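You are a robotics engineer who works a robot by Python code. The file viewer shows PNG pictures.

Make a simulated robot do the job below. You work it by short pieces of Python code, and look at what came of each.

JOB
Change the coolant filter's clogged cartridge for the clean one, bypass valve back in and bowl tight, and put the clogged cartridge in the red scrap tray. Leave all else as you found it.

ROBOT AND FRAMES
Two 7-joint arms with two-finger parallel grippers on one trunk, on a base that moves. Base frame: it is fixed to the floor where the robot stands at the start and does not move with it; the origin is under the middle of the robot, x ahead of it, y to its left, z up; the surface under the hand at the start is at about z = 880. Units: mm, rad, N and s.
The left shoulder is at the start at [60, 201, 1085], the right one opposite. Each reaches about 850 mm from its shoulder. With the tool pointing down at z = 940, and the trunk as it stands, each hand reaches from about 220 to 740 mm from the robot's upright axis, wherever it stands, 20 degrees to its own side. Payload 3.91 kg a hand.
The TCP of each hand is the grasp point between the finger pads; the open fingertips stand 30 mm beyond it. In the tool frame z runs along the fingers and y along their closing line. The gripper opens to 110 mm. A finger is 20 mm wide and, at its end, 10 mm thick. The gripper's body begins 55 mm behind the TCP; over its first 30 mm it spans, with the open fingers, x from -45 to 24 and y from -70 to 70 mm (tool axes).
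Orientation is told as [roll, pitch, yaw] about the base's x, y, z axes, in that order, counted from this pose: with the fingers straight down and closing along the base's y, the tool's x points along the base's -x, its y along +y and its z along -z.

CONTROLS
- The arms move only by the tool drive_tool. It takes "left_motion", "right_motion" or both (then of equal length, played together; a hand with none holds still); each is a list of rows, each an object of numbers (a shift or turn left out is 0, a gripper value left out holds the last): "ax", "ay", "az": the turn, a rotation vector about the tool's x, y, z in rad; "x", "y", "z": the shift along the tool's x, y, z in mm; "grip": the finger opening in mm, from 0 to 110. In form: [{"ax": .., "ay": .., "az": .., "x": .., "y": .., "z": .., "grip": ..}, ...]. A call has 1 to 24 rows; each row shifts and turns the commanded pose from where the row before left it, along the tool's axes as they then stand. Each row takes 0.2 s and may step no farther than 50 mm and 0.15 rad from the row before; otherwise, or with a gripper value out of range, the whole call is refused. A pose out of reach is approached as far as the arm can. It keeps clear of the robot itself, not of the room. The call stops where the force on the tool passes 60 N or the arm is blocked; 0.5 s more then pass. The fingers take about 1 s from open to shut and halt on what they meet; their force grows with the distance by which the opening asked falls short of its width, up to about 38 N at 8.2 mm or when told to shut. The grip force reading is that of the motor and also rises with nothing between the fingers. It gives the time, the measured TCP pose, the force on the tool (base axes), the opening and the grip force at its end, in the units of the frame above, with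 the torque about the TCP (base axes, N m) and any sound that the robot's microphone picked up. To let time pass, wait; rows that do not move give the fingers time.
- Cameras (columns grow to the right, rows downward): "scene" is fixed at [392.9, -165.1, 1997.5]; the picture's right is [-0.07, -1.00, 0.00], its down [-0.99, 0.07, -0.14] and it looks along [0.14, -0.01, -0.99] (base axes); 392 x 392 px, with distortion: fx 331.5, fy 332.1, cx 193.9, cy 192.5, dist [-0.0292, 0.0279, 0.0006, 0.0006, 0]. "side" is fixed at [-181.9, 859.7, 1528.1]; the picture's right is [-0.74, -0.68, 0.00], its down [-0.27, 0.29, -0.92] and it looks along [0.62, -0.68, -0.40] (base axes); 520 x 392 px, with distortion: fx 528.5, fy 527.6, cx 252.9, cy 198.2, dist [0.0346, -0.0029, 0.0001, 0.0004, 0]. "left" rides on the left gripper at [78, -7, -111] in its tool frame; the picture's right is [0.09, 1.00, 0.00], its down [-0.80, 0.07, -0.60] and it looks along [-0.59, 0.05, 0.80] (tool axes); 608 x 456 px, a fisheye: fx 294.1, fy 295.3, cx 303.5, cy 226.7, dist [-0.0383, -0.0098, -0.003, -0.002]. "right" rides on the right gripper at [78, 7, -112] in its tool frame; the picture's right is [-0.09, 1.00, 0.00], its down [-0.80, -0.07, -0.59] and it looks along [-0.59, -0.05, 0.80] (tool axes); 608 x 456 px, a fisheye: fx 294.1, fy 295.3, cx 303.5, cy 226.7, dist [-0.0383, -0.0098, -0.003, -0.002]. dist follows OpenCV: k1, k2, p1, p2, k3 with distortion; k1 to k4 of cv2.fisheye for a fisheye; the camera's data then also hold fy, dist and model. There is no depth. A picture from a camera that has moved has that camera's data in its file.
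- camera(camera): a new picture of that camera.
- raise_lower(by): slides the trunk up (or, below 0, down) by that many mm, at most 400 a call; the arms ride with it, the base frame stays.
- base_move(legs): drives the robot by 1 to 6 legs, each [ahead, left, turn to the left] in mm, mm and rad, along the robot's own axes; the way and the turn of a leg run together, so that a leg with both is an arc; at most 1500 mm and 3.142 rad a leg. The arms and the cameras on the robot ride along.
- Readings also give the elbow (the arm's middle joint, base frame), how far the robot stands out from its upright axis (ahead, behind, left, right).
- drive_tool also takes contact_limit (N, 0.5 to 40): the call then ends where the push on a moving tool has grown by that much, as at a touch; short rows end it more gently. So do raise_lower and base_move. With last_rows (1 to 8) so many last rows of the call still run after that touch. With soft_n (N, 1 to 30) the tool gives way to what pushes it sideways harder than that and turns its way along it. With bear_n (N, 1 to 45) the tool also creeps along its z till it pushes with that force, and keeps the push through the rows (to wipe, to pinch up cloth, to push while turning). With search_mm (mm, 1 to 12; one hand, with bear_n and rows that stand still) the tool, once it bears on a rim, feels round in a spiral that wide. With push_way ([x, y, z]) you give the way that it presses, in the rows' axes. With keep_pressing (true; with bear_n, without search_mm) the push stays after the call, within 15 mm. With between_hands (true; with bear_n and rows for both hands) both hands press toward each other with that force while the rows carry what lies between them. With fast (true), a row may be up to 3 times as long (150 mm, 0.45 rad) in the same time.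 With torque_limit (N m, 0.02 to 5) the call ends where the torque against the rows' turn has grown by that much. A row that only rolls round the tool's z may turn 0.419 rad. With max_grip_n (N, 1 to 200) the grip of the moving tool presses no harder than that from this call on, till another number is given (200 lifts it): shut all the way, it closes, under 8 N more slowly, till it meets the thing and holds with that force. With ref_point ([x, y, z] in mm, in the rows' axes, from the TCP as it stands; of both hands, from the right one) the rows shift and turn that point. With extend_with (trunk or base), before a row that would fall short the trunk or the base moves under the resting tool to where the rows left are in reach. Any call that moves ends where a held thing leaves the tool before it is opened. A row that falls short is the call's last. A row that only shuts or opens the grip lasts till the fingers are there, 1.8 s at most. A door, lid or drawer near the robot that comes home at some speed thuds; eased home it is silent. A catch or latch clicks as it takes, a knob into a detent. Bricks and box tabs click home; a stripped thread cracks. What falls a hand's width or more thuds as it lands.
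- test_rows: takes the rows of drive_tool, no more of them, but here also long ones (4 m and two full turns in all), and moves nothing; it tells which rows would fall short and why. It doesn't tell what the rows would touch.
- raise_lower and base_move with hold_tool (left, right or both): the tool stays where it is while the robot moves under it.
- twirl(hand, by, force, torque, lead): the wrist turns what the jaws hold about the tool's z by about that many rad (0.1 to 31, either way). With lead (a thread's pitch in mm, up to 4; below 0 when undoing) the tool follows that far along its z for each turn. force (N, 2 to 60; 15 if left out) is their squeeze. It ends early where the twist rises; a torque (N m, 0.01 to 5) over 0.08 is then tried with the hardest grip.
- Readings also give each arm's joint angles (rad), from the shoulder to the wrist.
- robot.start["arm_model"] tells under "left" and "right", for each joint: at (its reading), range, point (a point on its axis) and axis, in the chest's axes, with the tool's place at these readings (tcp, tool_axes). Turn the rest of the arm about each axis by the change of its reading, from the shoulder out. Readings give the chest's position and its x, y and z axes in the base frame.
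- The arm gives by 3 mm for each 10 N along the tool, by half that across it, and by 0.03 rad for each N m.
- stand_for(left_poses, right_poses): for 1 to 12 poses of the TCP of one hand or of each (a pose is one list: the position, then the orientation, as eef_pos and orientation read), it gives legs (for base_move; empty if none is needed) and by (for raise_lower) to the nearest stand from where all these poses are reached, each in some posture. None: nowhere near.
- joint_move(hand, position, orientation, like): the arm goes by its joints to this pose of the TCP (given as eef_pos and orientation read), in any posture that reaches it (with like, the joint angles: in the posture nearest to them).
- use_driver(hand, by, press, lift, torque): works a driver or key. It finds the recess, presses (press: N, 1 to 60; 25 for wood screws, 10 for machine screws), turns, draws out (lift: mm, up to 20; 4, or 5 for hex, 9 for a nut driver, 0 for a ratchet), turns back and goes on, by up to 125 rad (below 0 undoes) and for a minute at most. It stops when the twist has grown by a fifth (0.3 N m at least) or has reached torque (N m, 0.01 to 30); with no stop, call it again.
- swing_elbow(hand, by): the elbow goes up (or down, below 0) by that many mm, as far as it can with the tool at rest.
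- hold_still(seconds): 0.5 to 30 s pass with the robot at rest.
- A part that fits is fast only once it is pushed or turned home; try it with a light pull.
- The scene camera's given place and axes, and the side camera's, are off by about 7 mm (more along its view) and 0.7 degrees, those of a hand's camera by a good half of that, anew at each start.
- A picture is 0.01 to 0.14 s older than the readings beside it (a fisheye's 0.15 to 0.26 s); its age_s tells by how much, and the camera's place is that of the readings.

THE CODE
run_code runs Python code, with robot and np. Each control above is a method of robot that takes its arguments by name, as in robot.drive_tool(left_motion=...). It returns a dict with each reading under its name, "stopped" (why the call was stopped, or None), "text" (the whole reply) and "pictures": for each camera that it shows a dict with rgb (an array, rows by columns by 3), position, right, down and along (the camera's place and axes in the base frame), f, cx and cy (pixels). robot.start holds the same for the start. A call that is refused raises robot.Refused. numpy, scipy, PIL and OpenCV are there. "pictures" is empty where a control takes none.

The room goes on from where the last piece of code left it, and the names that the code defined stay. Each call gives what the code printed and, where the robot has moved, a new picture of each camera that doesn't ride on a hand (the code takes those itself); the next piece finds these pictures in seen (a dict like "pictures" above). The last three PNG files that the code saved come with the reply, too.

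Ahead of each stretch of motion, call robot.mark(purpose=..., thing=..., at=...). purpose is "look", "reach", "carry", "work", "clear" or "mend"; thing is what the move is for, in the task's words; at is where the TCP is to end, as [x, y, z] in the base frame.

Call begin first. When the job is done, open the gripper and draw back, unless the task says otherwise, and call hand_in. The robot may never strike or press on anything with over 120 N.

Request:
begin()

```text
The code runs in /workdir/runs/start0.
clock: 0.0
left_eef_pos: [307.2, 31.6, 1189.5]
left_orientation: [-0.001, 0.001, 0.001]
left_wrist_force: [-0.6, -0.4, 0.0]
left_torque: [0.01, 0.0, -0.01]
left_opening: 110.1
left_grasp_force: 0.0
left_joint angles: [-0.782, 0.197, 0.049, 1.695, -0.243, 1.517, 0.876]
left_elbow: [104.5, 270.5, 1410.5]
right_eef_pos: [362.9, -258.9, 1161.7]
right_orientation: [0.001, -0.001, -0.002]
right_wrist_force: [1.2, 0.0, -0.6]
right_torque: [0.01, -0.01, 0.01]
right_opening: 110.1
right_grasp_force: 0.1
right_joint angles: [0.141, -0.012, 0.278, 1.754, -0.346, 1.454, 0.188]
right_elbow: [53.4, -317.2, 1403.5]
trunk travel left (down, up): [-529.0, 61.0]
robot x, y, heading: [-0.7, -1.4, 0.001]
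stands out: [407.0, 287.0, 343.0, 384.0]
chest position: [2.0, -0.9, 1084.6]
chest axes: [[1.0, 0.0, -0.0011], [0.0, 1.0, 0.0004], [0.0011, -0.0004, 1.0]]
at 0 s; pictures: scene, side
```

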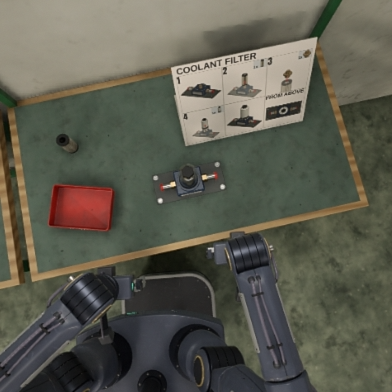

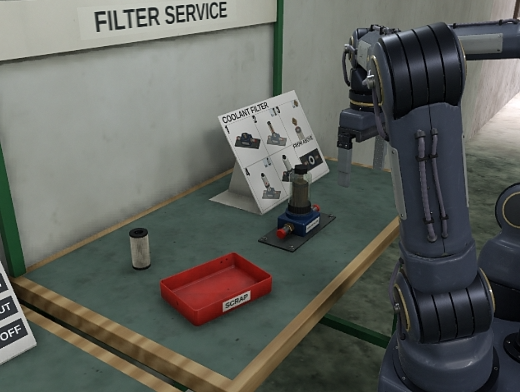

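```python
from PIL import Image
import cv2, json
print(robot.start.keys())
print(robot.start['text'])
print(robot.start['arm_model'])
def save(p,name,scale=1,crop=None):
    im=Image.fromarray(np.asarray(p['rgb']).astype(np.uint8))
    if crop: im=im.crop(crop)
    if scale!=1: im=im.resize((int(im.width*scale),int(im.height*scale)),Image.LANCZOS)
    im.save(name)
P=robot.start['pictures']
for k,v in P.items(): print(k,{a:b for a,b in v.items() if a!='rgb'})
save(P['scene'],'s1.png',5,(140,25,330,220))
l=robot.camera(camera='left'); r=robot.camera(camera='right')
print(l['text'])
save(l['pictures']['left'],'l.png',2); save(r['pictures']['right'],'r.png',2)
```

```text
dict_keys(['stopped', 'text', 'clock', 'left_eef_pos', 'left_orientation', 'left_wrist_force', 'left_torque', 'left_opening', 'left_grasp_force', 'left_joint angles', 'left_elbow', 'right_eef_pos', 'right_orientation', 'right_wrist_force', 'right_torque', 'right_opening', 'right_grasp_force', 'right_joint angles', 'right_elbow', 'trunk travel left (down, up)', 'robot x, y, heading', 'stands out', 'chest position', 'chest axes', 'pictures', 'arm_model'])
clock: 0.0
left_eef_pos: [307.2, 31.6, 1189.5]
left_orientation: [-0.001, 0.001, 0.001]
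left_wrist_force: [-0.6, -0.4, 0.0]
left_torque: [0.01, 0.0, -0.01]
left_opening: 110.1
left_grasp_force: 0.0
left_joint angles: [-0.782, 0.197, 0.049, 1.695, -0.243, 1.517, 0.876]
left_elbow: [104.5, 270.5, 1410.5]
right_eef_pos: [362.9, -258.9, 1161.7]
right_orientation: [0.001, -0.001, -0.002]
right_wrist_force: [1.2, 0.0, -0.6]
right_torque: [0.01, -0.01, 0.01]
right_opening: 110.1
right_grasp_force: 0.1
right_joint angles: [0.141, -0.012, 0.278, 1.754, -0.346, 1.454, 0.188]
right_elbow: [53.4, -317.2, 1403.5]
trunk travel left (down, up): [-529.0, 61.0]
robot x, y, heading: [-0.7, -1.4, 0.001]
stands out: [407.0, 287.0, 343.0, 384.0]
chest position: [2.0, -0.9, 1084.6]
chest axes: [[1.0, 0.0, -0.0011], [0.0, 1.0, 0.0004], [0.0011, -0.0004, 1.0]]
{'left': {'at': [-0.78103, 0.19652, 0.04939, 1.69454, -0.2433, 1.51599, 0.87668], 'range': [[-2.25147, 2.25147], [-1.46608, 2.05949], [-2.56563, 2.56563], [0.03491, 2.6529], [-2.86234, 2.86234], [-2.00713, 2.00713], [-3.00197, 3.00197]], 'point': [[59.0, 146.6, -151.0], [58.9, 201.9, 0.2], [72.8, 222.9, 98.4], [105.4, 272.0, 327.5], [169.2, 195.4, 322.2], [304.7, 32.6, 310.8], [304.8, 32.5, 240.8]], 'axis': [[-0.001, 0.3433, 0.9392], [0.7043, 0.667, -0.2431], [-0.1377, -0.2075, -0.9685], [0.7379, 0.6308, -0.2401], [-0.6387, 0.7675, 0.0538], [0.7687, 0.6396, 0.0006], [-0.001, 0.0004, 1.0]], 'slides': [False, False, False, False, False, False, False], 'tcp': [304.9, 32.5, 105.8], 'tool_axes': [[-1.0, 0.0, -0.001], [0.0, 1.0, -0.0004], [0.001, -0.0004, -1.0]]}, 'right': {'at': [0.14172, -0.01204, 0.27733, 1.75406, -0.34645, 1.45368, 0.18797], 'range': [[-2.25147, 2.25147], [-1.46608, 2.05949], [-2.56563, 2.56563], [0.03491, 2.6529], [-2.86234, 2.86234], [-2.00713, 2.00713], [-3.00197, 3.00197]], 'point': [[59.0, -145.8, -150.8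], [58.9, -200.9, 0.4], [57.5, -235.5, 95.7], [54.5, -316.1, 318.1], [152.0, -297.8, 306.7], [359.1, -259.0, 282.5], [359.4, -259.0, 212.5]], 'axis': [[0.001, 0.3425, -0.9395], [0.1408, 0.9301, 0.3392], [-0.0129, -0.3409, 0.94], [-0.1356, 0.932, 0.3361], [0.9765, 0.1832, -0.114], [-0.1845, 0.9828, -0.0013], [0.0031, -0.0008, -1.0]], 'slides': [False, False, False, False, False, False, False], 'tcp': [359.8, -259.1, 77.5], 'tool_axes': [[-1.0, 0.0023, -0.0031], [0.0023, 1.0, -0.0008], [0.0031, -0.0008, -1.0]]}}
scene {'position': array([ 392.9, -165.1, 1997.5]), 'right': array([-0.0723, -0.9974,  0.    ]), 'down': array([-0.988 ,  0.0716, -0.1369]), 'along': array([ 0.1366, -0.0099, -0.9906]), 'f': 331.5, 'cx': 193.9, 'cy': 192.5, 'fy': 332.1, 'dist': array([-0.0292,  0.0279,  0.0006,  0.0006,  0.    ]), 'model': 'radial', 'age_s': 0.046}
right {'position': array([ 284.6, -252.5, 1270.7]), 'right': array([8.980e-02, 9.959e-01, 9.000e-04]), 'down': array([ 0.7994, -0.0726,  0.5964]), 'along': array([ 0.594 , -0.0528, -0.8027]), 'f': 294.1, 'cx': 303.5, 'cy': 226.7, 'fy': 295.3, 'dist': array([-0.0383, -0.0098, -0.003 , -0.002 ]), 'model': 'fisheye', 'age_s': 0.218}
left {'position': array([ 230.7,   24.4, 1301.2]), 'right': array([-0.0887,  0.996 ,  0.0011]), 'down': array([0.8014, 0.0707, 0.594 ]), 'along': array([ 0.5915,  0.0537, -0.8045]), 'f': 294.1, 'cx': 303.5, 'cy': 226.7, 'fy': 295.3, 'dist': array([-0.0383, -0.0098, -0.003 , -0.002 ]), 'model': 'fisheye', 'age_s': 0.208}
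side {'position': array([-181.9,  859.7, 1528.1]), 'right': array([-0.7362, -0.6768,  0.    ]), 'down': array([-0.2695,  0.2931, -0.9173]), 'along': array([ 0.6208, -0.6753, -0.3982]), 'f': 528.5, 'cx': 252.9, 'cy': 198.2, 'fy': 527.6, 'dist': array([ 0.0346, -0.0029,  0.0001,  0.0004,  0.    ]), 'model': 'radial', 'age_s': 0.049}
taken
at 0 s; pictures: s1.png, l.png, r.png
```

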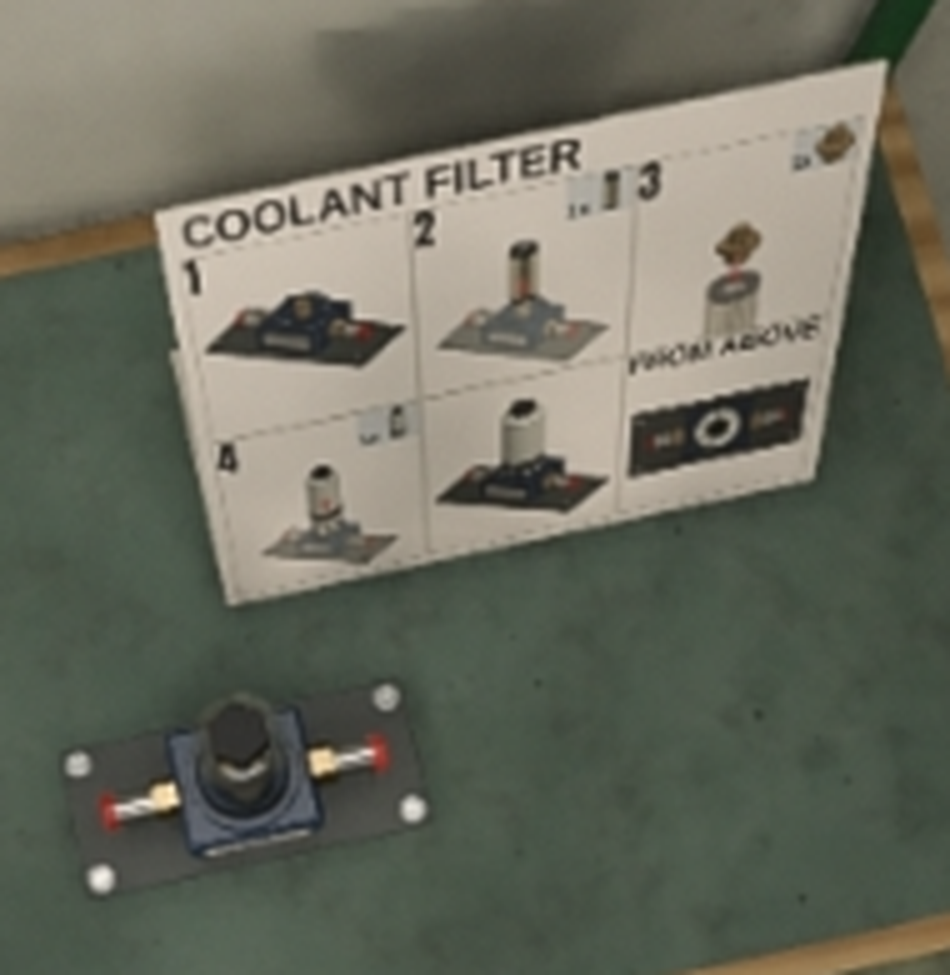

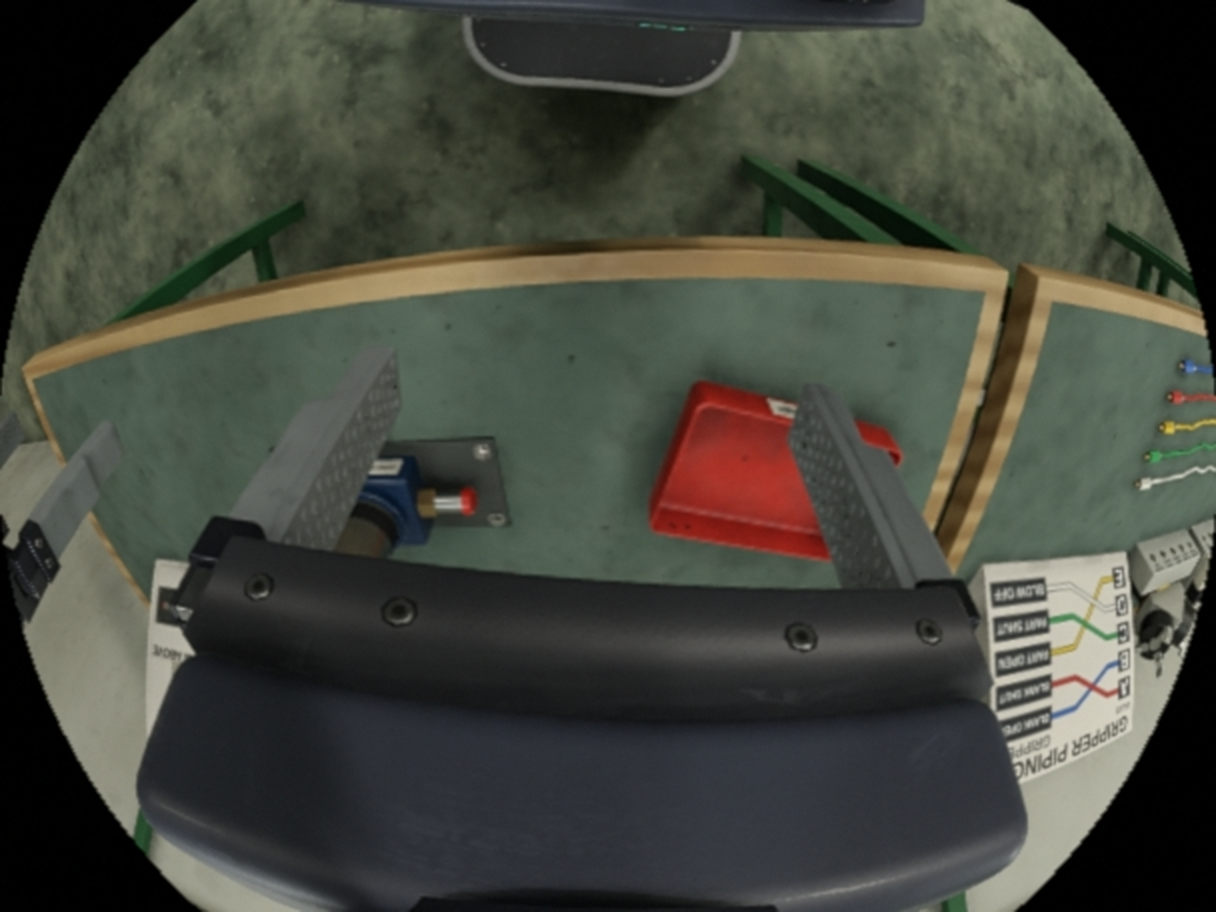

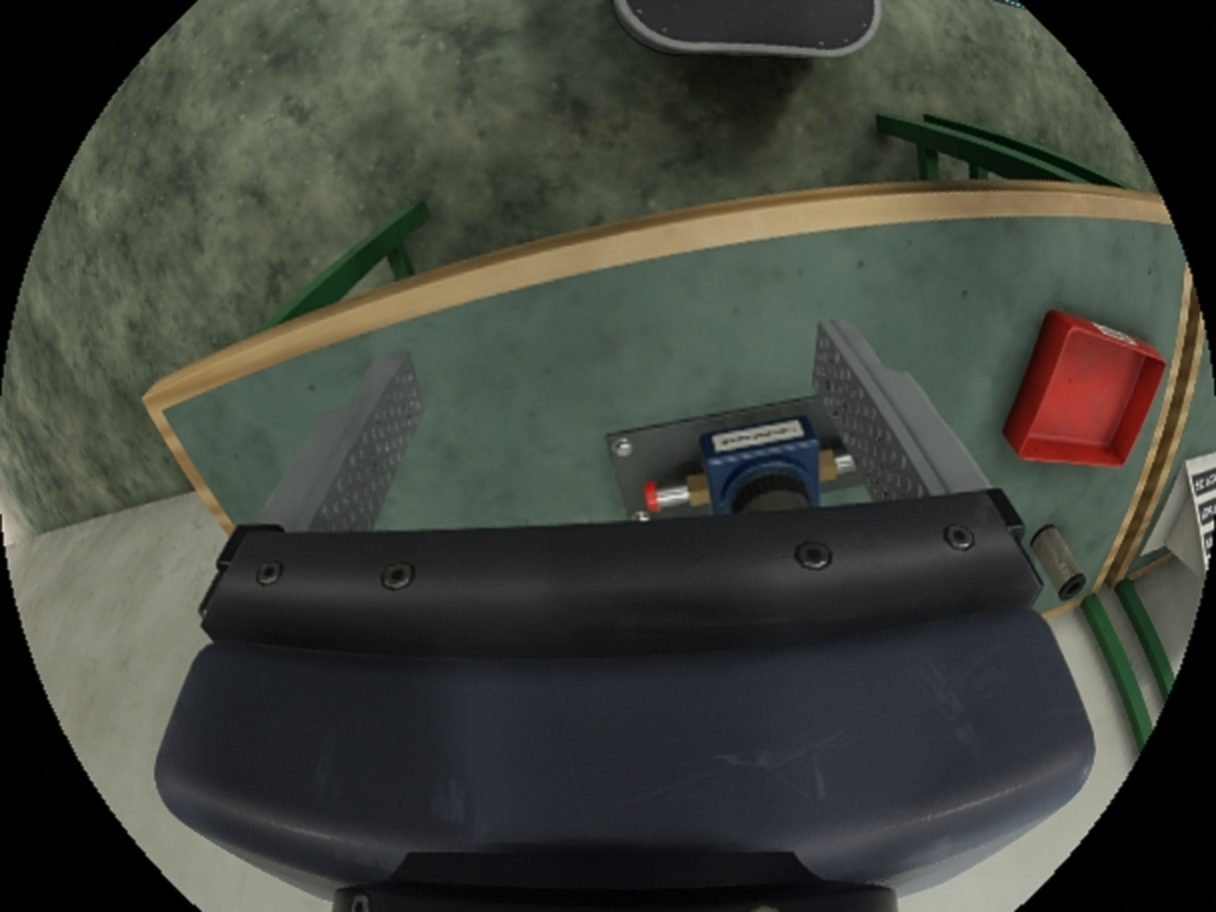

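```python
def cam(name,n=1):
    ps=[robot.camera(camera=name)['pictures'][name] for i in range(n)]
    p=dict(ps[-1]); p['rgb']=np.mean([q['rgb'].astype(float) for q in ps],axis=0).round().astype(np.uint8)
    return p
side0=cam('side',6); scene0=cam('scene',6)
def savegrid(p,name,scale,crop,step=10):
    from PIL import ImageDraw
    im=Image.fromarray(np.asarray(p['rgb']).astype(np.uint8)).crop(crop)
    im=im.resize((int(im.width*scale),int(im.height*scale)),Image.BICUBIC)
    d=ImageDraw.Draw(im)
    for x in range((crop[0]//step+1)*step,crop[2],step):
        X=(x-crop[0]+0.5)*scale; d.line([(X,0),(X,8)],fill=(255,255,0)); d.text((X+2,8),str(x),fill=(255,255,0))
    for y in range((crop[1]//step+1)*step,crop[3],step):
        Y=(y-crop[1]+0.5)*scale; d.line([(0,Y),(8,Y)],fill=(255,255,0)); d.text((10,Y-5),str(y),fill=(255,255,0))
    im.save(name)
savegrid(side0,'a.png',10,(250,155,345,260))
savegrid(side0,'b.png',8,(205,80,335,220))
savegrid(side0,'c.png',6,(115,215,285,335))
```

```text
at 0 s; pictures: a.png, b.png, c.png
```

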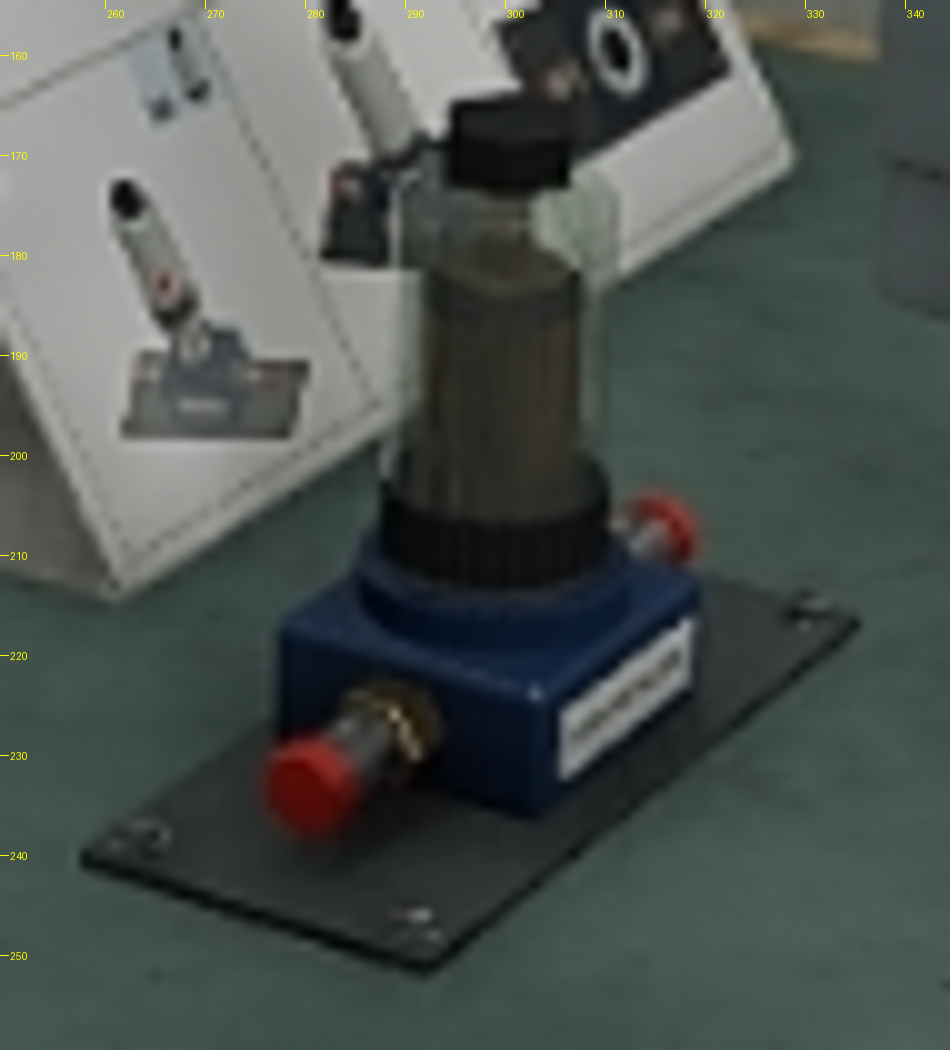

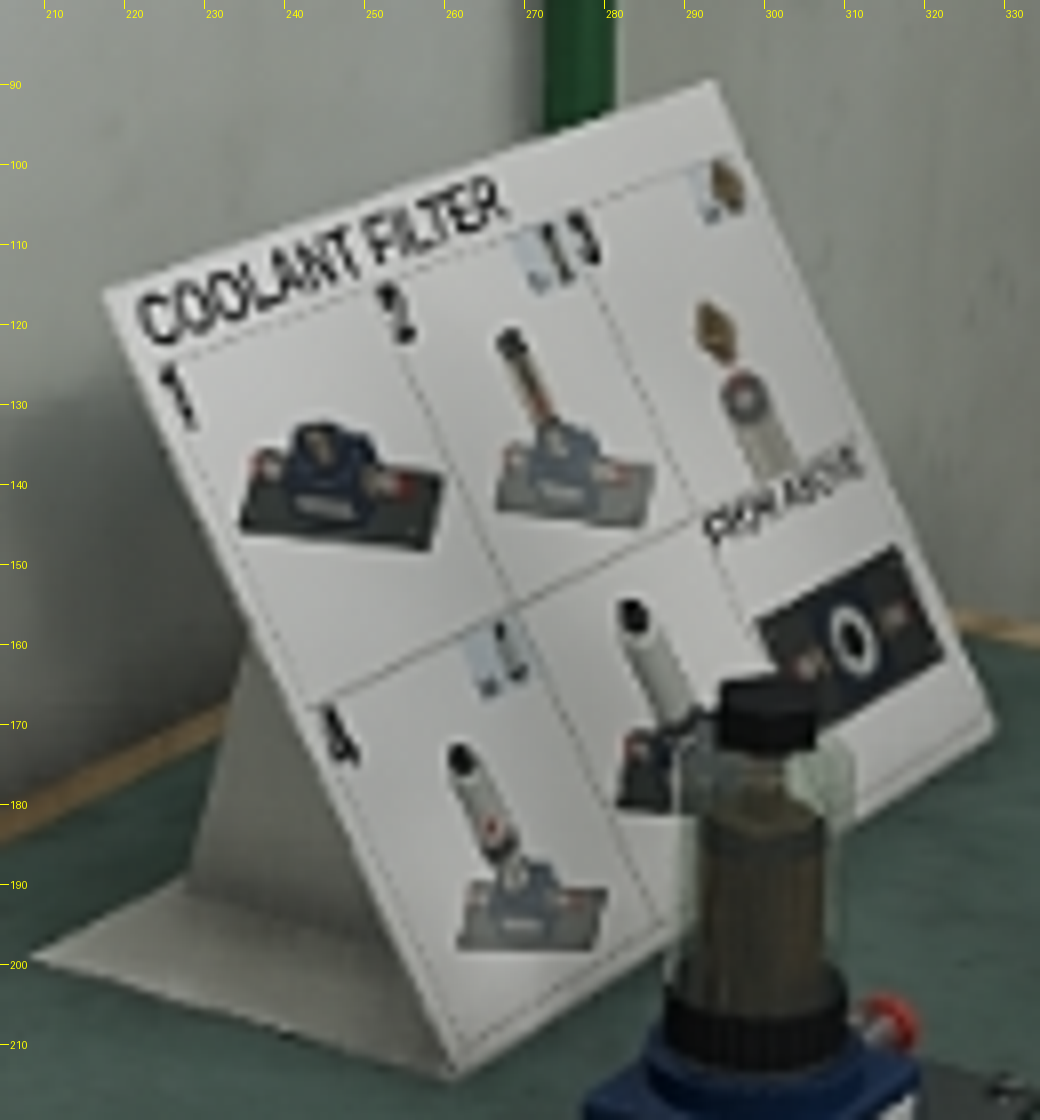

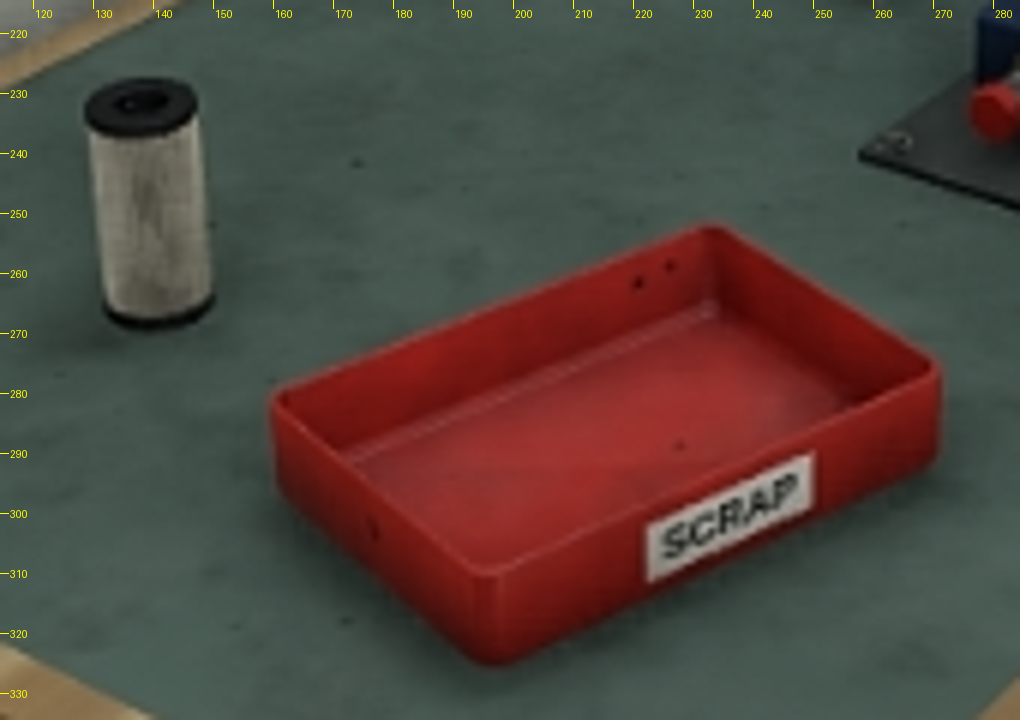

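```python
savegrid(scene0,'a.png',12,(145,150,232,215),5)
savegrid(scene0,'b.png',8,(35,120,130,240))
L0=cam('left',4); R0=cam('right',4)
savegrid(R0,'c.png',7,(295,185,445,270))
def ray(p,u,v):
    K=np.array([[p['f'],0,p['cx']],[0,p['fy'],p['cy']],[0,0,1]])
    pt=np.array([[[u,v]]],float)
    if p['model']=='fisheye':
        xd=(u-p['cx'])/p['f']; yd=(v-p['cy'])/p['fy']; td=np.hypot(xd,yd); k=p['dist']; t=td
        for i in range(30):
            t=t-(t*(1+k[0]*t**2+k[1]*t**4+k[2]*t**6+k[3]*t**8)-td)/(1+3*k[0]*t**2+5*k[1]*t**4+7*k[2]*t**6+9*k[3]*t**8)
        s=np.sin(t)/max(td,1e-9); c=np.array([xd*s,yd*s,np.cos(t)])
    else:
        q=cv2.undistortPoints(pt,K,np.array(p['dist']))[0,0]; c=np.array([q[0],q[1],1])
    d=c[0]*np.array(p['right'])+c[1]*np.array(p['down'])+c[2]*np.array(p['along'])
    return np.array(p['position'],float),d/np.linalg.norm(d)
def proj(p,X):
    X=np.atleast_2d(np.array(X,float))-np.array(p['position'])
    c=np.stack([X@np.array(p['right']),X@np.array(p['down']),X@np.array(p['along'])],1)
    if p['model']=='fisheye':
        r=np.hypot(c[:,0],c[:,1]); t=np.arctan2(r,c[:,2]); k=p['dist']
        td=t*(1+k[0]*t**2+k[1]*t**4+k[2]*t**6+k[3]*t**8); s=td/np.maximum(r,1e-9)
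        return np.stack([p['cx']+p['f']*c[:,0]*s,p['cy']+p['fy']*c[:,1]*s],1)
    K=np.array([[p['f'],0,p['cx']],[0,p['fy'],p['cy']],[0,0,1]])
    return cv2.projectPoints(c,np.zeros(3),np.zeros(3),K,np.array(p['dist']))[0][:,0]
def onz(p,u,v,z):
    o,d=ray(p,u,v); return o+d*(z-o[2])/d[2]
def tri(*obs):
    A=np.zeros((3,3));b=np.zeros(3);rs=[ray(*o) for o in obs]
    for o,d in rs:
        M=np.eye(3)-np.outer(d,d);A+=M;b+=M@o
    X=np.linalg.solve(A,b)
    return X.round(1),[round(float(np.linalg.norm(np.cross(X-o,d))),1) for o,d in rs]
np.set_printoptions(suppress=True,precision=3)
```

```text
at 0 s; pictures: a.png, b.png, c.png
```

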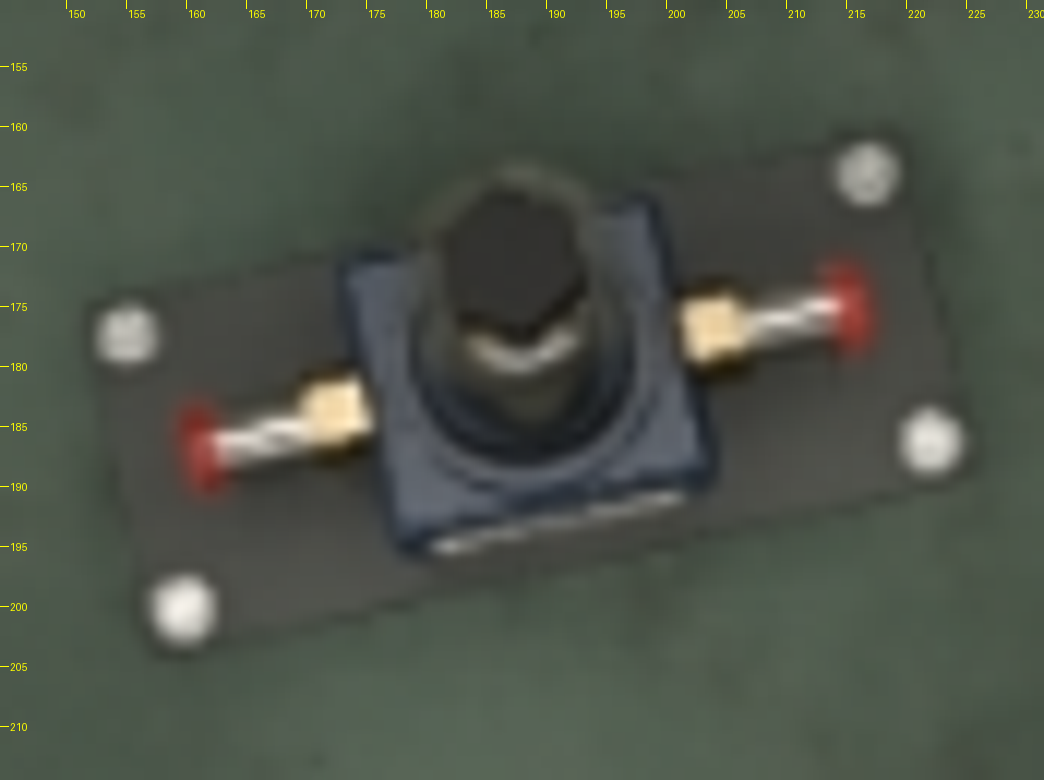

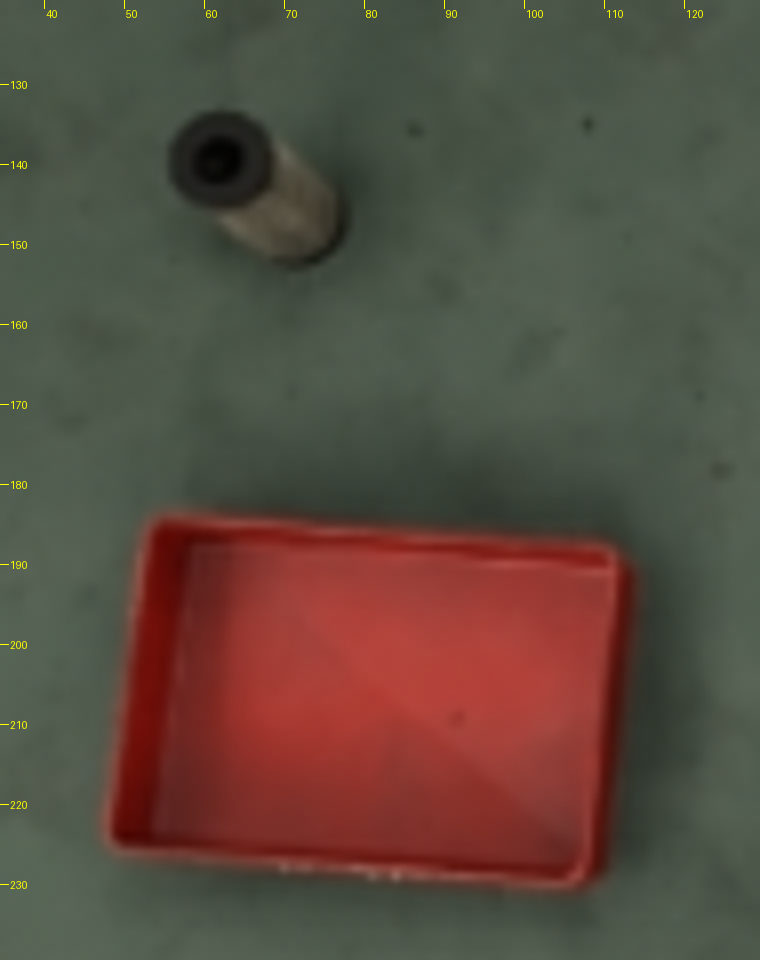

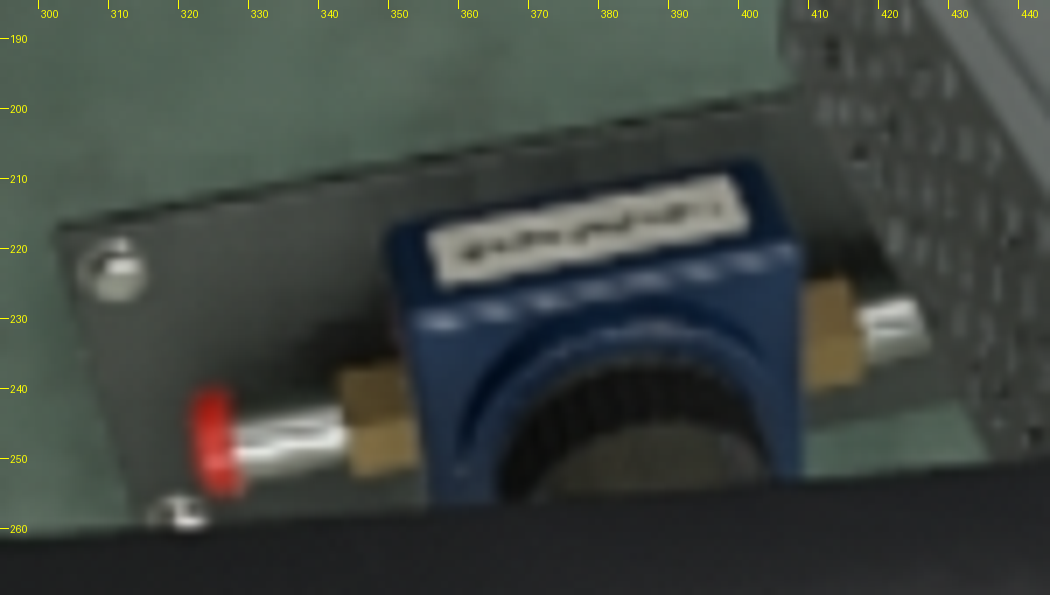

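```python
S,D=scene0,side0
print('hex top',tri((S,187.3,170.8),(D,300.5,166.5)))
print('bolt near-left',tri((S,159.8,200.3),(D,291.3,247)), tri((S,159.8,200.3),(D,291.3,247),(L0,241,225.5)))
print('bolt far-left',tri((S,155.1,177.3),(D,264,238.3)),tri((S,155.1,177.3),(D,264,238.3),(L0,248,259.3)))
print('bolt near-right',tri((S,222,186.3),(D,330,215.5)),tri((S,222,186.3),(D,330,215.5),(R0,310.6,223.2)))
print('clean top',tri((S,62,139.4),(D,138,231.5)),tri((S,62,139.4),(D,138,231.5),(R0,535.5,293)))
print('clean bottom', onz(S,71.5,146.5,880), onz(D,141,264.5,880))
print('tray', tri((S,53,184),(D,160,281)),tri((S,112.5,188),(D,233,252)),tri((S,108,230.5),(D,271,275)),tri((S,48,225.5),(D,196,310)))
for z in (870,880,890): print(z,onz(S,222,186.3,z),onz(D,330,215.5,z),onz(R0,310.6,223.2,z),'|',onz(S,159.8,200.3,z),onz(D,291.3,247,z),onz(L0,241,225.5,z))
print('card',tri((S,171,67),(D,217.5,115.5)),tri((S,317,37),(D,293.5,89.5)),tri((S,185.5,145.7),(D,261,214.5)),tri((S,302.5,120),(D,329,170)))
for z in range(880,1060,10): print(z,proj(D,[574,-155,z]))
```

```text
hex top (array([ 587.1, -159.1, 1064.5]), [1.9, 1.9])
bolt near-left (array([529.4, -58.7, 892.5]), [2.5, 2.5]) (array([530.7, -57.8, 895.3]), [4.5, 2.2, 4.5])
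bolt far-left (array([609. , -47. , 892.8]), [3.0, 3.0]) (array([609.9, -46.7, 895.4]), [4.4, 2.7, 3.7])
bolt near-right (array([ 561.3, -270.6,  895.4]), [2.6, 2.6]) (array([ 559.6, -268.2,  895.5]), [3.8, 3.0, 3.7])
clean top (array([740.4, 238.4, 972.9]), [5.3, 5.3]) (array([740.4, 238.4, 972.6]), [5.1, 5.4, 0.3])
clean bottom [739.106 237.672 880.   ] [755.814 234.003 880.   ]
tray (array([605.4, 288.4, 922.5]), [3.0, 3.0]) (array([579.5,  93.3, 921.1]), [4.7, 4.7]) (array([443.1, 113.2, 924.7]), [6.5, 6.5]) (array([470.6, 306.6, 923.4]), [3.6, 3.6])
870 [ 562.843 -274.411  870.   ] [ 593.643 -314.876  870.   ] [ 574.921 -266.301  870.   ] | [529.987 -57.968 870.   ] [557.179 -90.463 870.   ] [555.15  -62.082 870.   ]
880 [ 561.335 -273.441  880.   ] [ 581.859 -297.028  880.   ] [ 567.676 -265.957  880.   ] | [528.771 -58.918 880.   ] [545.949 -76.025 880.   ] [547.626 -60.076 880.   ]
890 [ 559.828 -272.472  890.   ] [ 570.074 -279.18   890.   ] [ 560.43  -265.613  890.   ] | [527.555 -59.868 890.   ] [534.718 -61.587 890.   ] [540.102 -58.07  890.   ]
card (array([ 860.8, -134.1, 1153.2]), [3.4, 3.4]) (array([ 919.2, -543.1, 1154.6]), [2.4, 2.4]) (array([ 714.4, -156.3,  888.3]), [4.9, 4.9]) (array([ 773.6, -569. ,  895.6]), [3.2, 3.2])
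880 [[301.663 233.097]]
890 [[301.799 229.757]]
900 [[301.936 226.398]]
910 [[302.075 223.021]]
920 [[302.214 219.624]]
930 [[302.354 216.208]]
940 [[302.495 212.773]]
950 [[302.637 209.318]]
960 [[302.78  205.844]]
970 [[302.924 202.349]]
980 [[303.069 198.834]]
990 [[303.215 195.299]]
1000 [[303.362 191.743]]
1010 [[303.51  188.166]]
1020 [[303.66  184.568]]
1030 [[303.81  180.949]]
1040 [[303.961 177.308]]
1050 [[304.113 173.646]]
at 0 s; pictures: none, as the robot has not moved
```

```python
print('edge',onz(S,33,281,885),onz(S,368,205,885))
print('base front',tri((S,170,275),(L0,300,46)), ray(L0,300,46), ray(L0,300,12), ray(S,165,314))
savegrid(scene0,'a.png',5,(40,220,260,392))
savegrid(side0,'b.png',3,(300,0,520,392))
r=robot.stand_for(left_poses=[[740,238,960,0,0,0],[740,238,1080,0,0,0],[586,-159,1010,0,0,0],[586,-159,1100,0,0,0],[525,200,960,0,0,0]],right_poses=[[586,-159,1070,0,0,0],[586,-159,1200,0,0,0],[520,-380,1020,0,0,0]])
print(r['text'])
```

```text
edge [292.27  372.933 885.   ] [ 461.296 -761.32   885.   ]
base front (array([230.2,  -6.4, 236.9]), [26.6, 26.6]) (array([ 230.7,   24.4, 1301.2]), array([ 0.015, -0.009, -1.   ])) (array([ 230.7,   24.4, 1301.2]), array([-0.108, -0.02 , -0.994])) (array([ 392.9, -165.1, 1997.5]), array([-0.205,  0.097, -0.974]))
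legs: [[150.0, 0.0, 0.0]]
by: -100.0
at 0 s; pictures: scene, side, a.png, b.png
```

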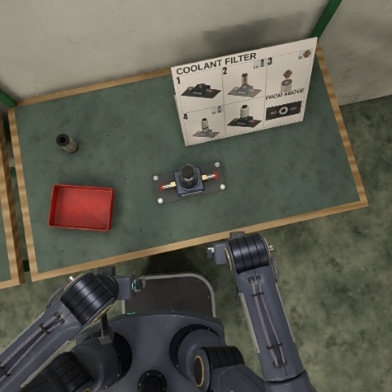

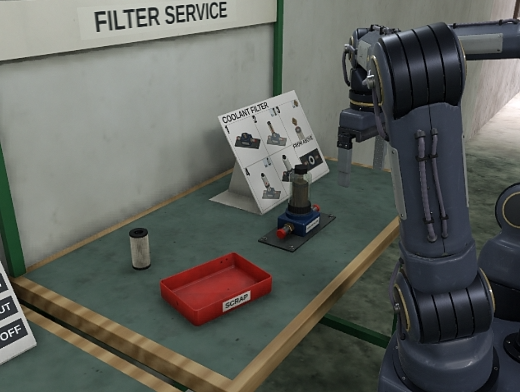

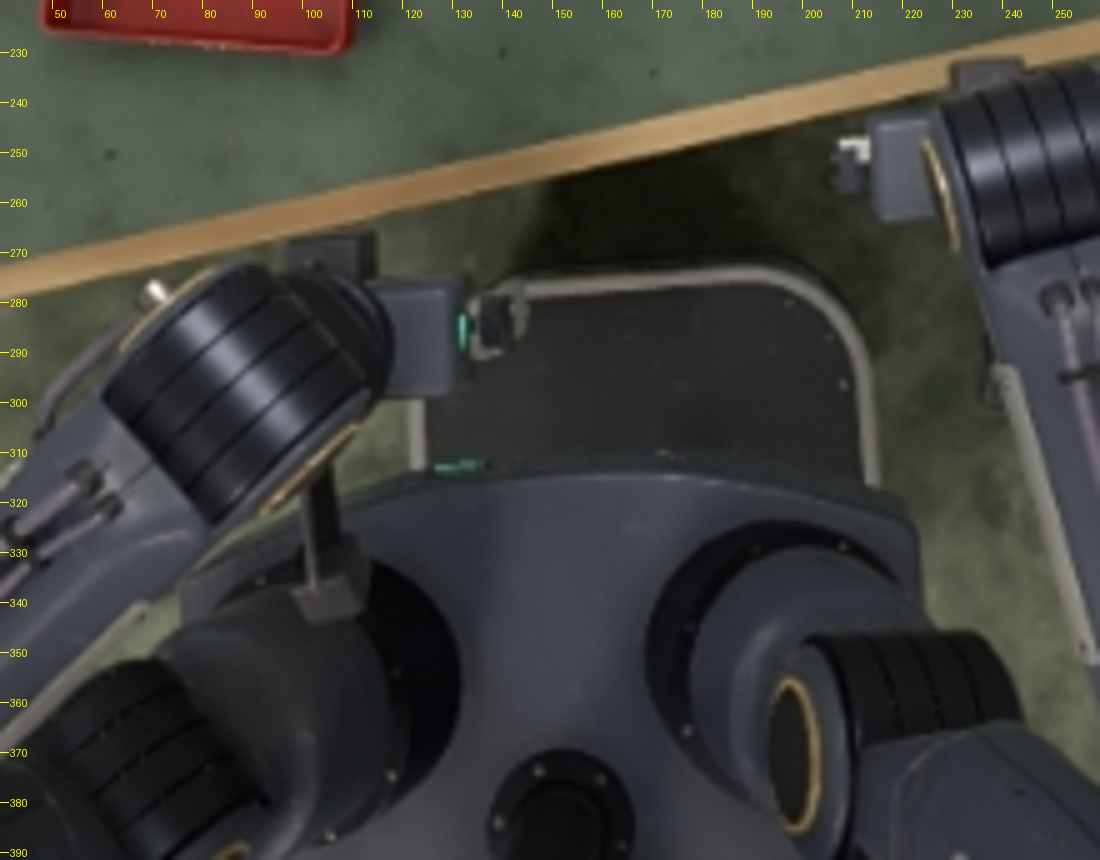

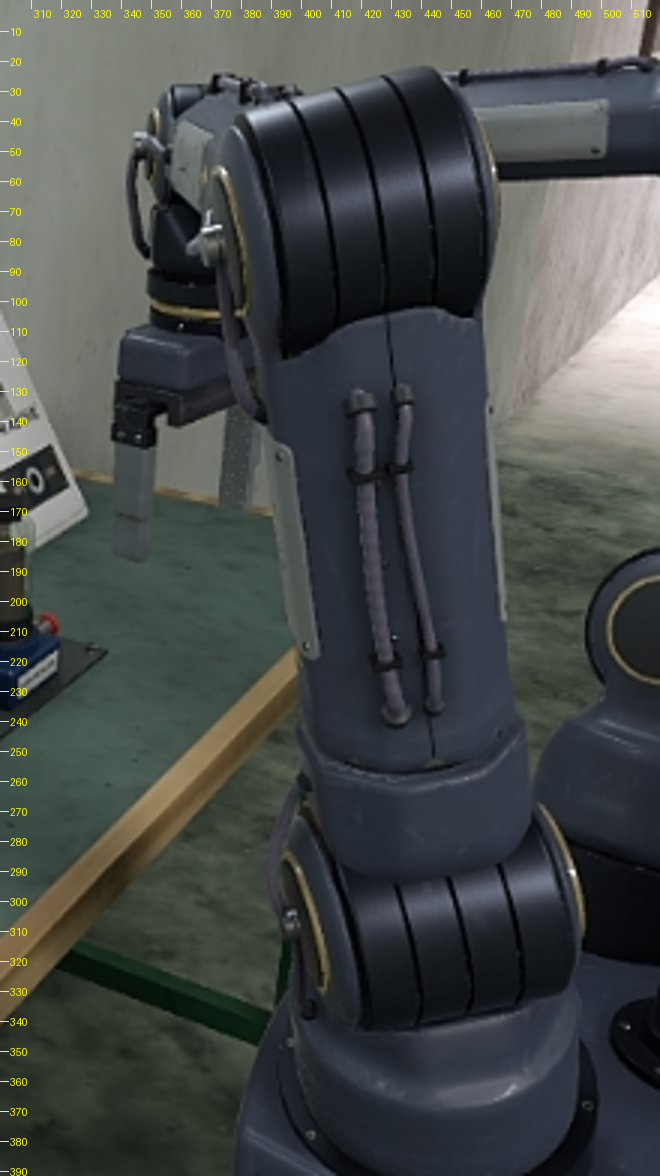

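```python
from scipy.spatial.transform import Rotation as Rot, Slerp
R_DOWN=np.diag([-1.,1,-1])
def Rof(rpy): return Rot.from_euler('xyz',rpy).as_matrix()@R_DOWN
views=[]
last=robot.start
def pose(h,r=None):
    r=r or last
    return np.array(r[h+'_eef_pos'],float),Rof(r[h+'_orientation'])
def snap(h,n=3):
    p=cam(h,n); p['tcp'],p['R']=pose(h); p['hand']=h; p['open']=last[h+'_opening']; views.append(p); return p
for h,p in (('left',L0),('right',R0)):
    p['tcp'],p['R']=pose(h); p['hand']=h; p['open']=110.1; views.append(p)
def show(r,h=None):
    print('t',r['clock'],'stopped',r['stopped'])
    for hh in ([h] if h else ['left','right']):
        print(hh,*[f"{k}={r[hh+'_'+k]}" for k in ('eef_pos','orientation','wrist_force','torque','opening','grasp_force','joint angles')])
    for ln in r['text'].split('\n'):
        if not ln.startswith(('left_','right_','clock','trunk','stands','chest axes','robot x')): print('  |',ln)
robot.mark(purpose='reach',thing='filter bowl',at=[478,-259,1162])
last=robot.base_move(legs=[[115,0,0]])
print(last['text'])
R1=snap('right'); L1=snap('left')
save(R1,'r.png',2); save(L1,'l.png',2)
```

```text
clock: 1.6
left_eef_pos: [425.4, 33.5, 1188.3]
left_orientation: [0.001, 0.003, 0.003]
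left_wrist_force: [0.2, 1.2, 0.2]
left_torque: [0.0, 0.03, 0.01]
left_opening: 110.1
left_grasp_force: 0.0
left_joint angles: [-0.78, 0.199, 0.049, 1.693, -0.243, 1.517, 0.874]
left_elbow: [224.1, 272.2, 1409.4]
right_eef_pos: [480.6, -259.6, 1161.8]
right_orientation: [-0.001, 0.001, 0.002]
right_wrist_force: [-0.9, 0.2, -0.2]
right_torque: [-0.01, 0.01, 0.0]
right_opening: 110.1
right_grasp_force: 0.1
right_joint angles: [0.141, -0.01, 0.278, 1.754, -0.346, 1.454, 0.188]
right_elbow: [175.0, -317.6, 1404.3]
trunk travel left (down, up): [-529.0, 61.0]
robot x, y, heading: [119.1, -1.1, -0.004]
stands out: [408.0, 287.0, 342.0, 384.0]
chest position: [119.0, -0.9, 1084.4]
chest axes: [[1.0, 0.0018, -0.0016], [-0.0018, 1.0, 0.0005], [0.0016, -0.0005, 1.0]]
at 2 s; pictures: scene, side, r.png, l.png
```

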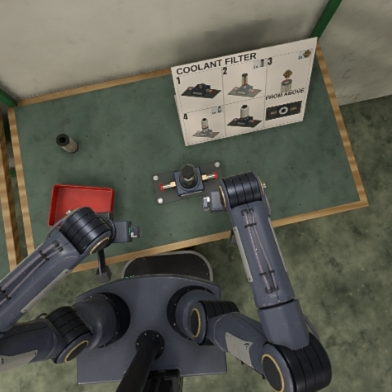

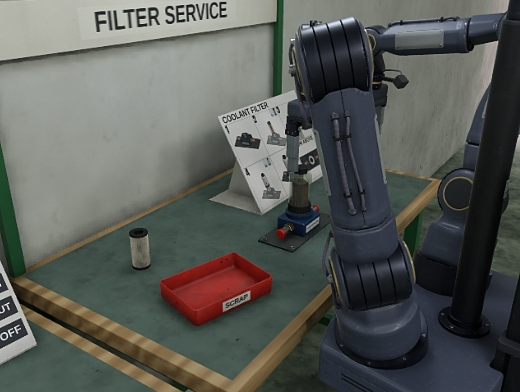

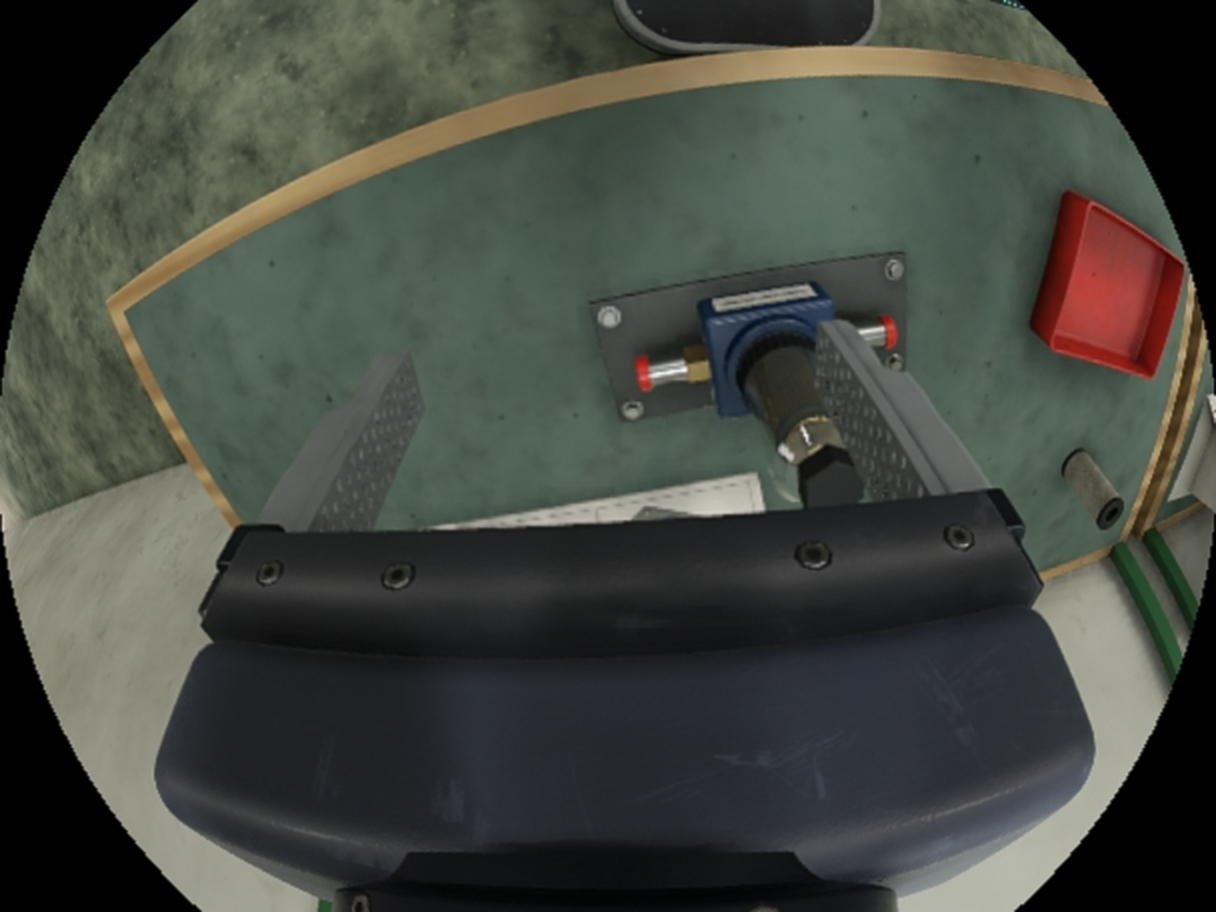

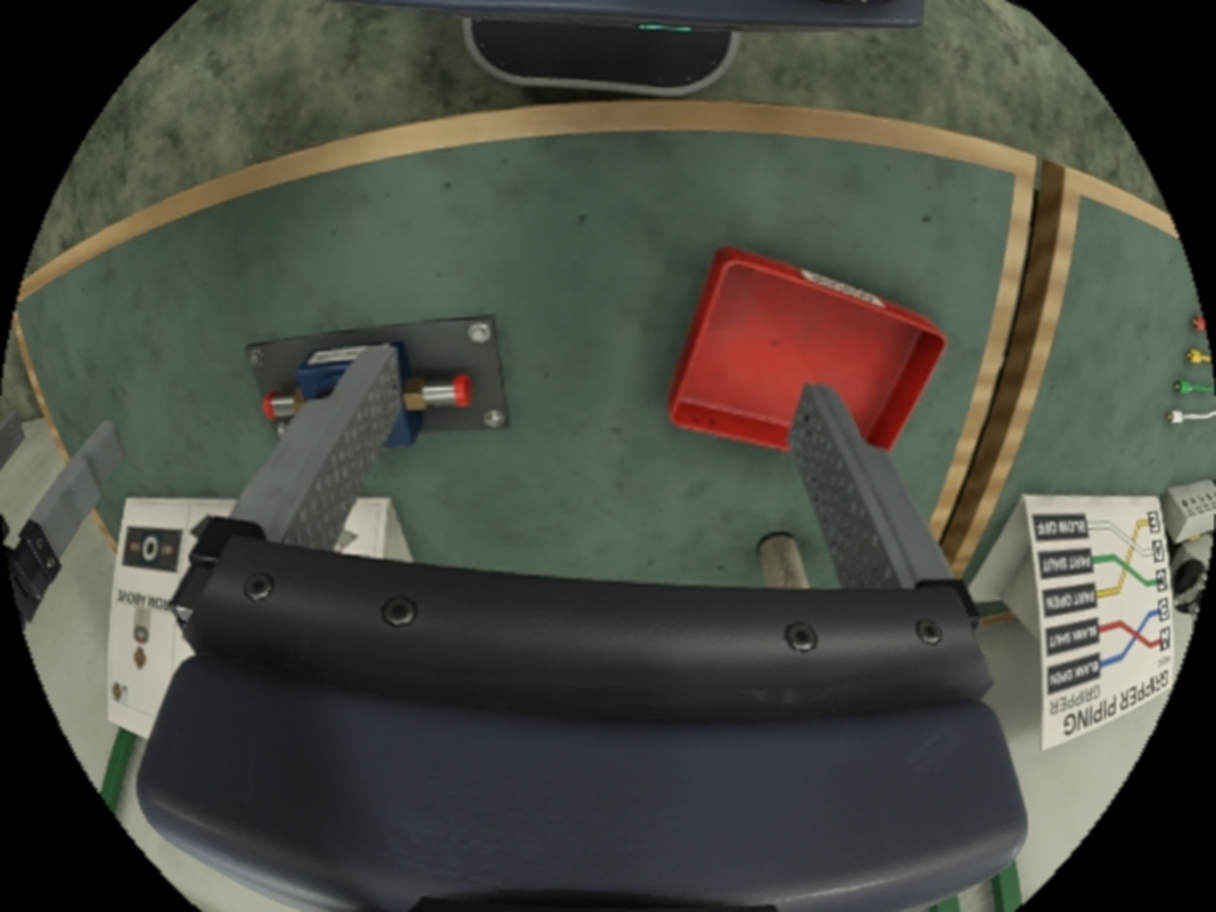

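```python
def bright(p,g=0.6):
    q=dict(p); q['rgb']=(255*(p['rgb']/255.)**g).astype(np.uint8); return q
savegrid(bright(R1),'a.png',7,(290,120,460,260))
savegrid(bright(R1,0.5),'b.png',14,(372,190,442,260),5)
savegrid(bright(L1),'c.png',7,(115,150,265,230))
for p in views:
    Rc=np.stack([p['right'],p['down'],p['along']],1)
    print(p['hand'],p['R'].T@(p['position']-p['tcp']),(p['R'].T@Rc).T.round(4).tolist())
```

```text
left [  76.619   -7.235 -111.616] [[0.0877, 0.9961, -0.002], [-0.8009, 0.0693, -0.5949], [-0.5924, 0.0539, 0.8039]]
right [  78.204    6.352 -109.072] [[-0.0878, 0.9961, 0.0002], [-0.8001, -0.0704, -0.5957], [-0.5933, -0.0524, 0.8032]]
right [  78.194    7.647 -109.23 ] [[-0.0893, 0.996, -0.0015], [-0.8006, -0.0727, -0.5948], [-0.5925, -0.052, 0.8039]]
left [  78.06    -7.955 -111.574] [[0.087, 0.9962, -0.0004], [-0.8004, 0.0696, -0.5953], [-0.5931, 0.0522, 0.8035]]
at 2 s; pictures: a.png, b.png, c.png
```

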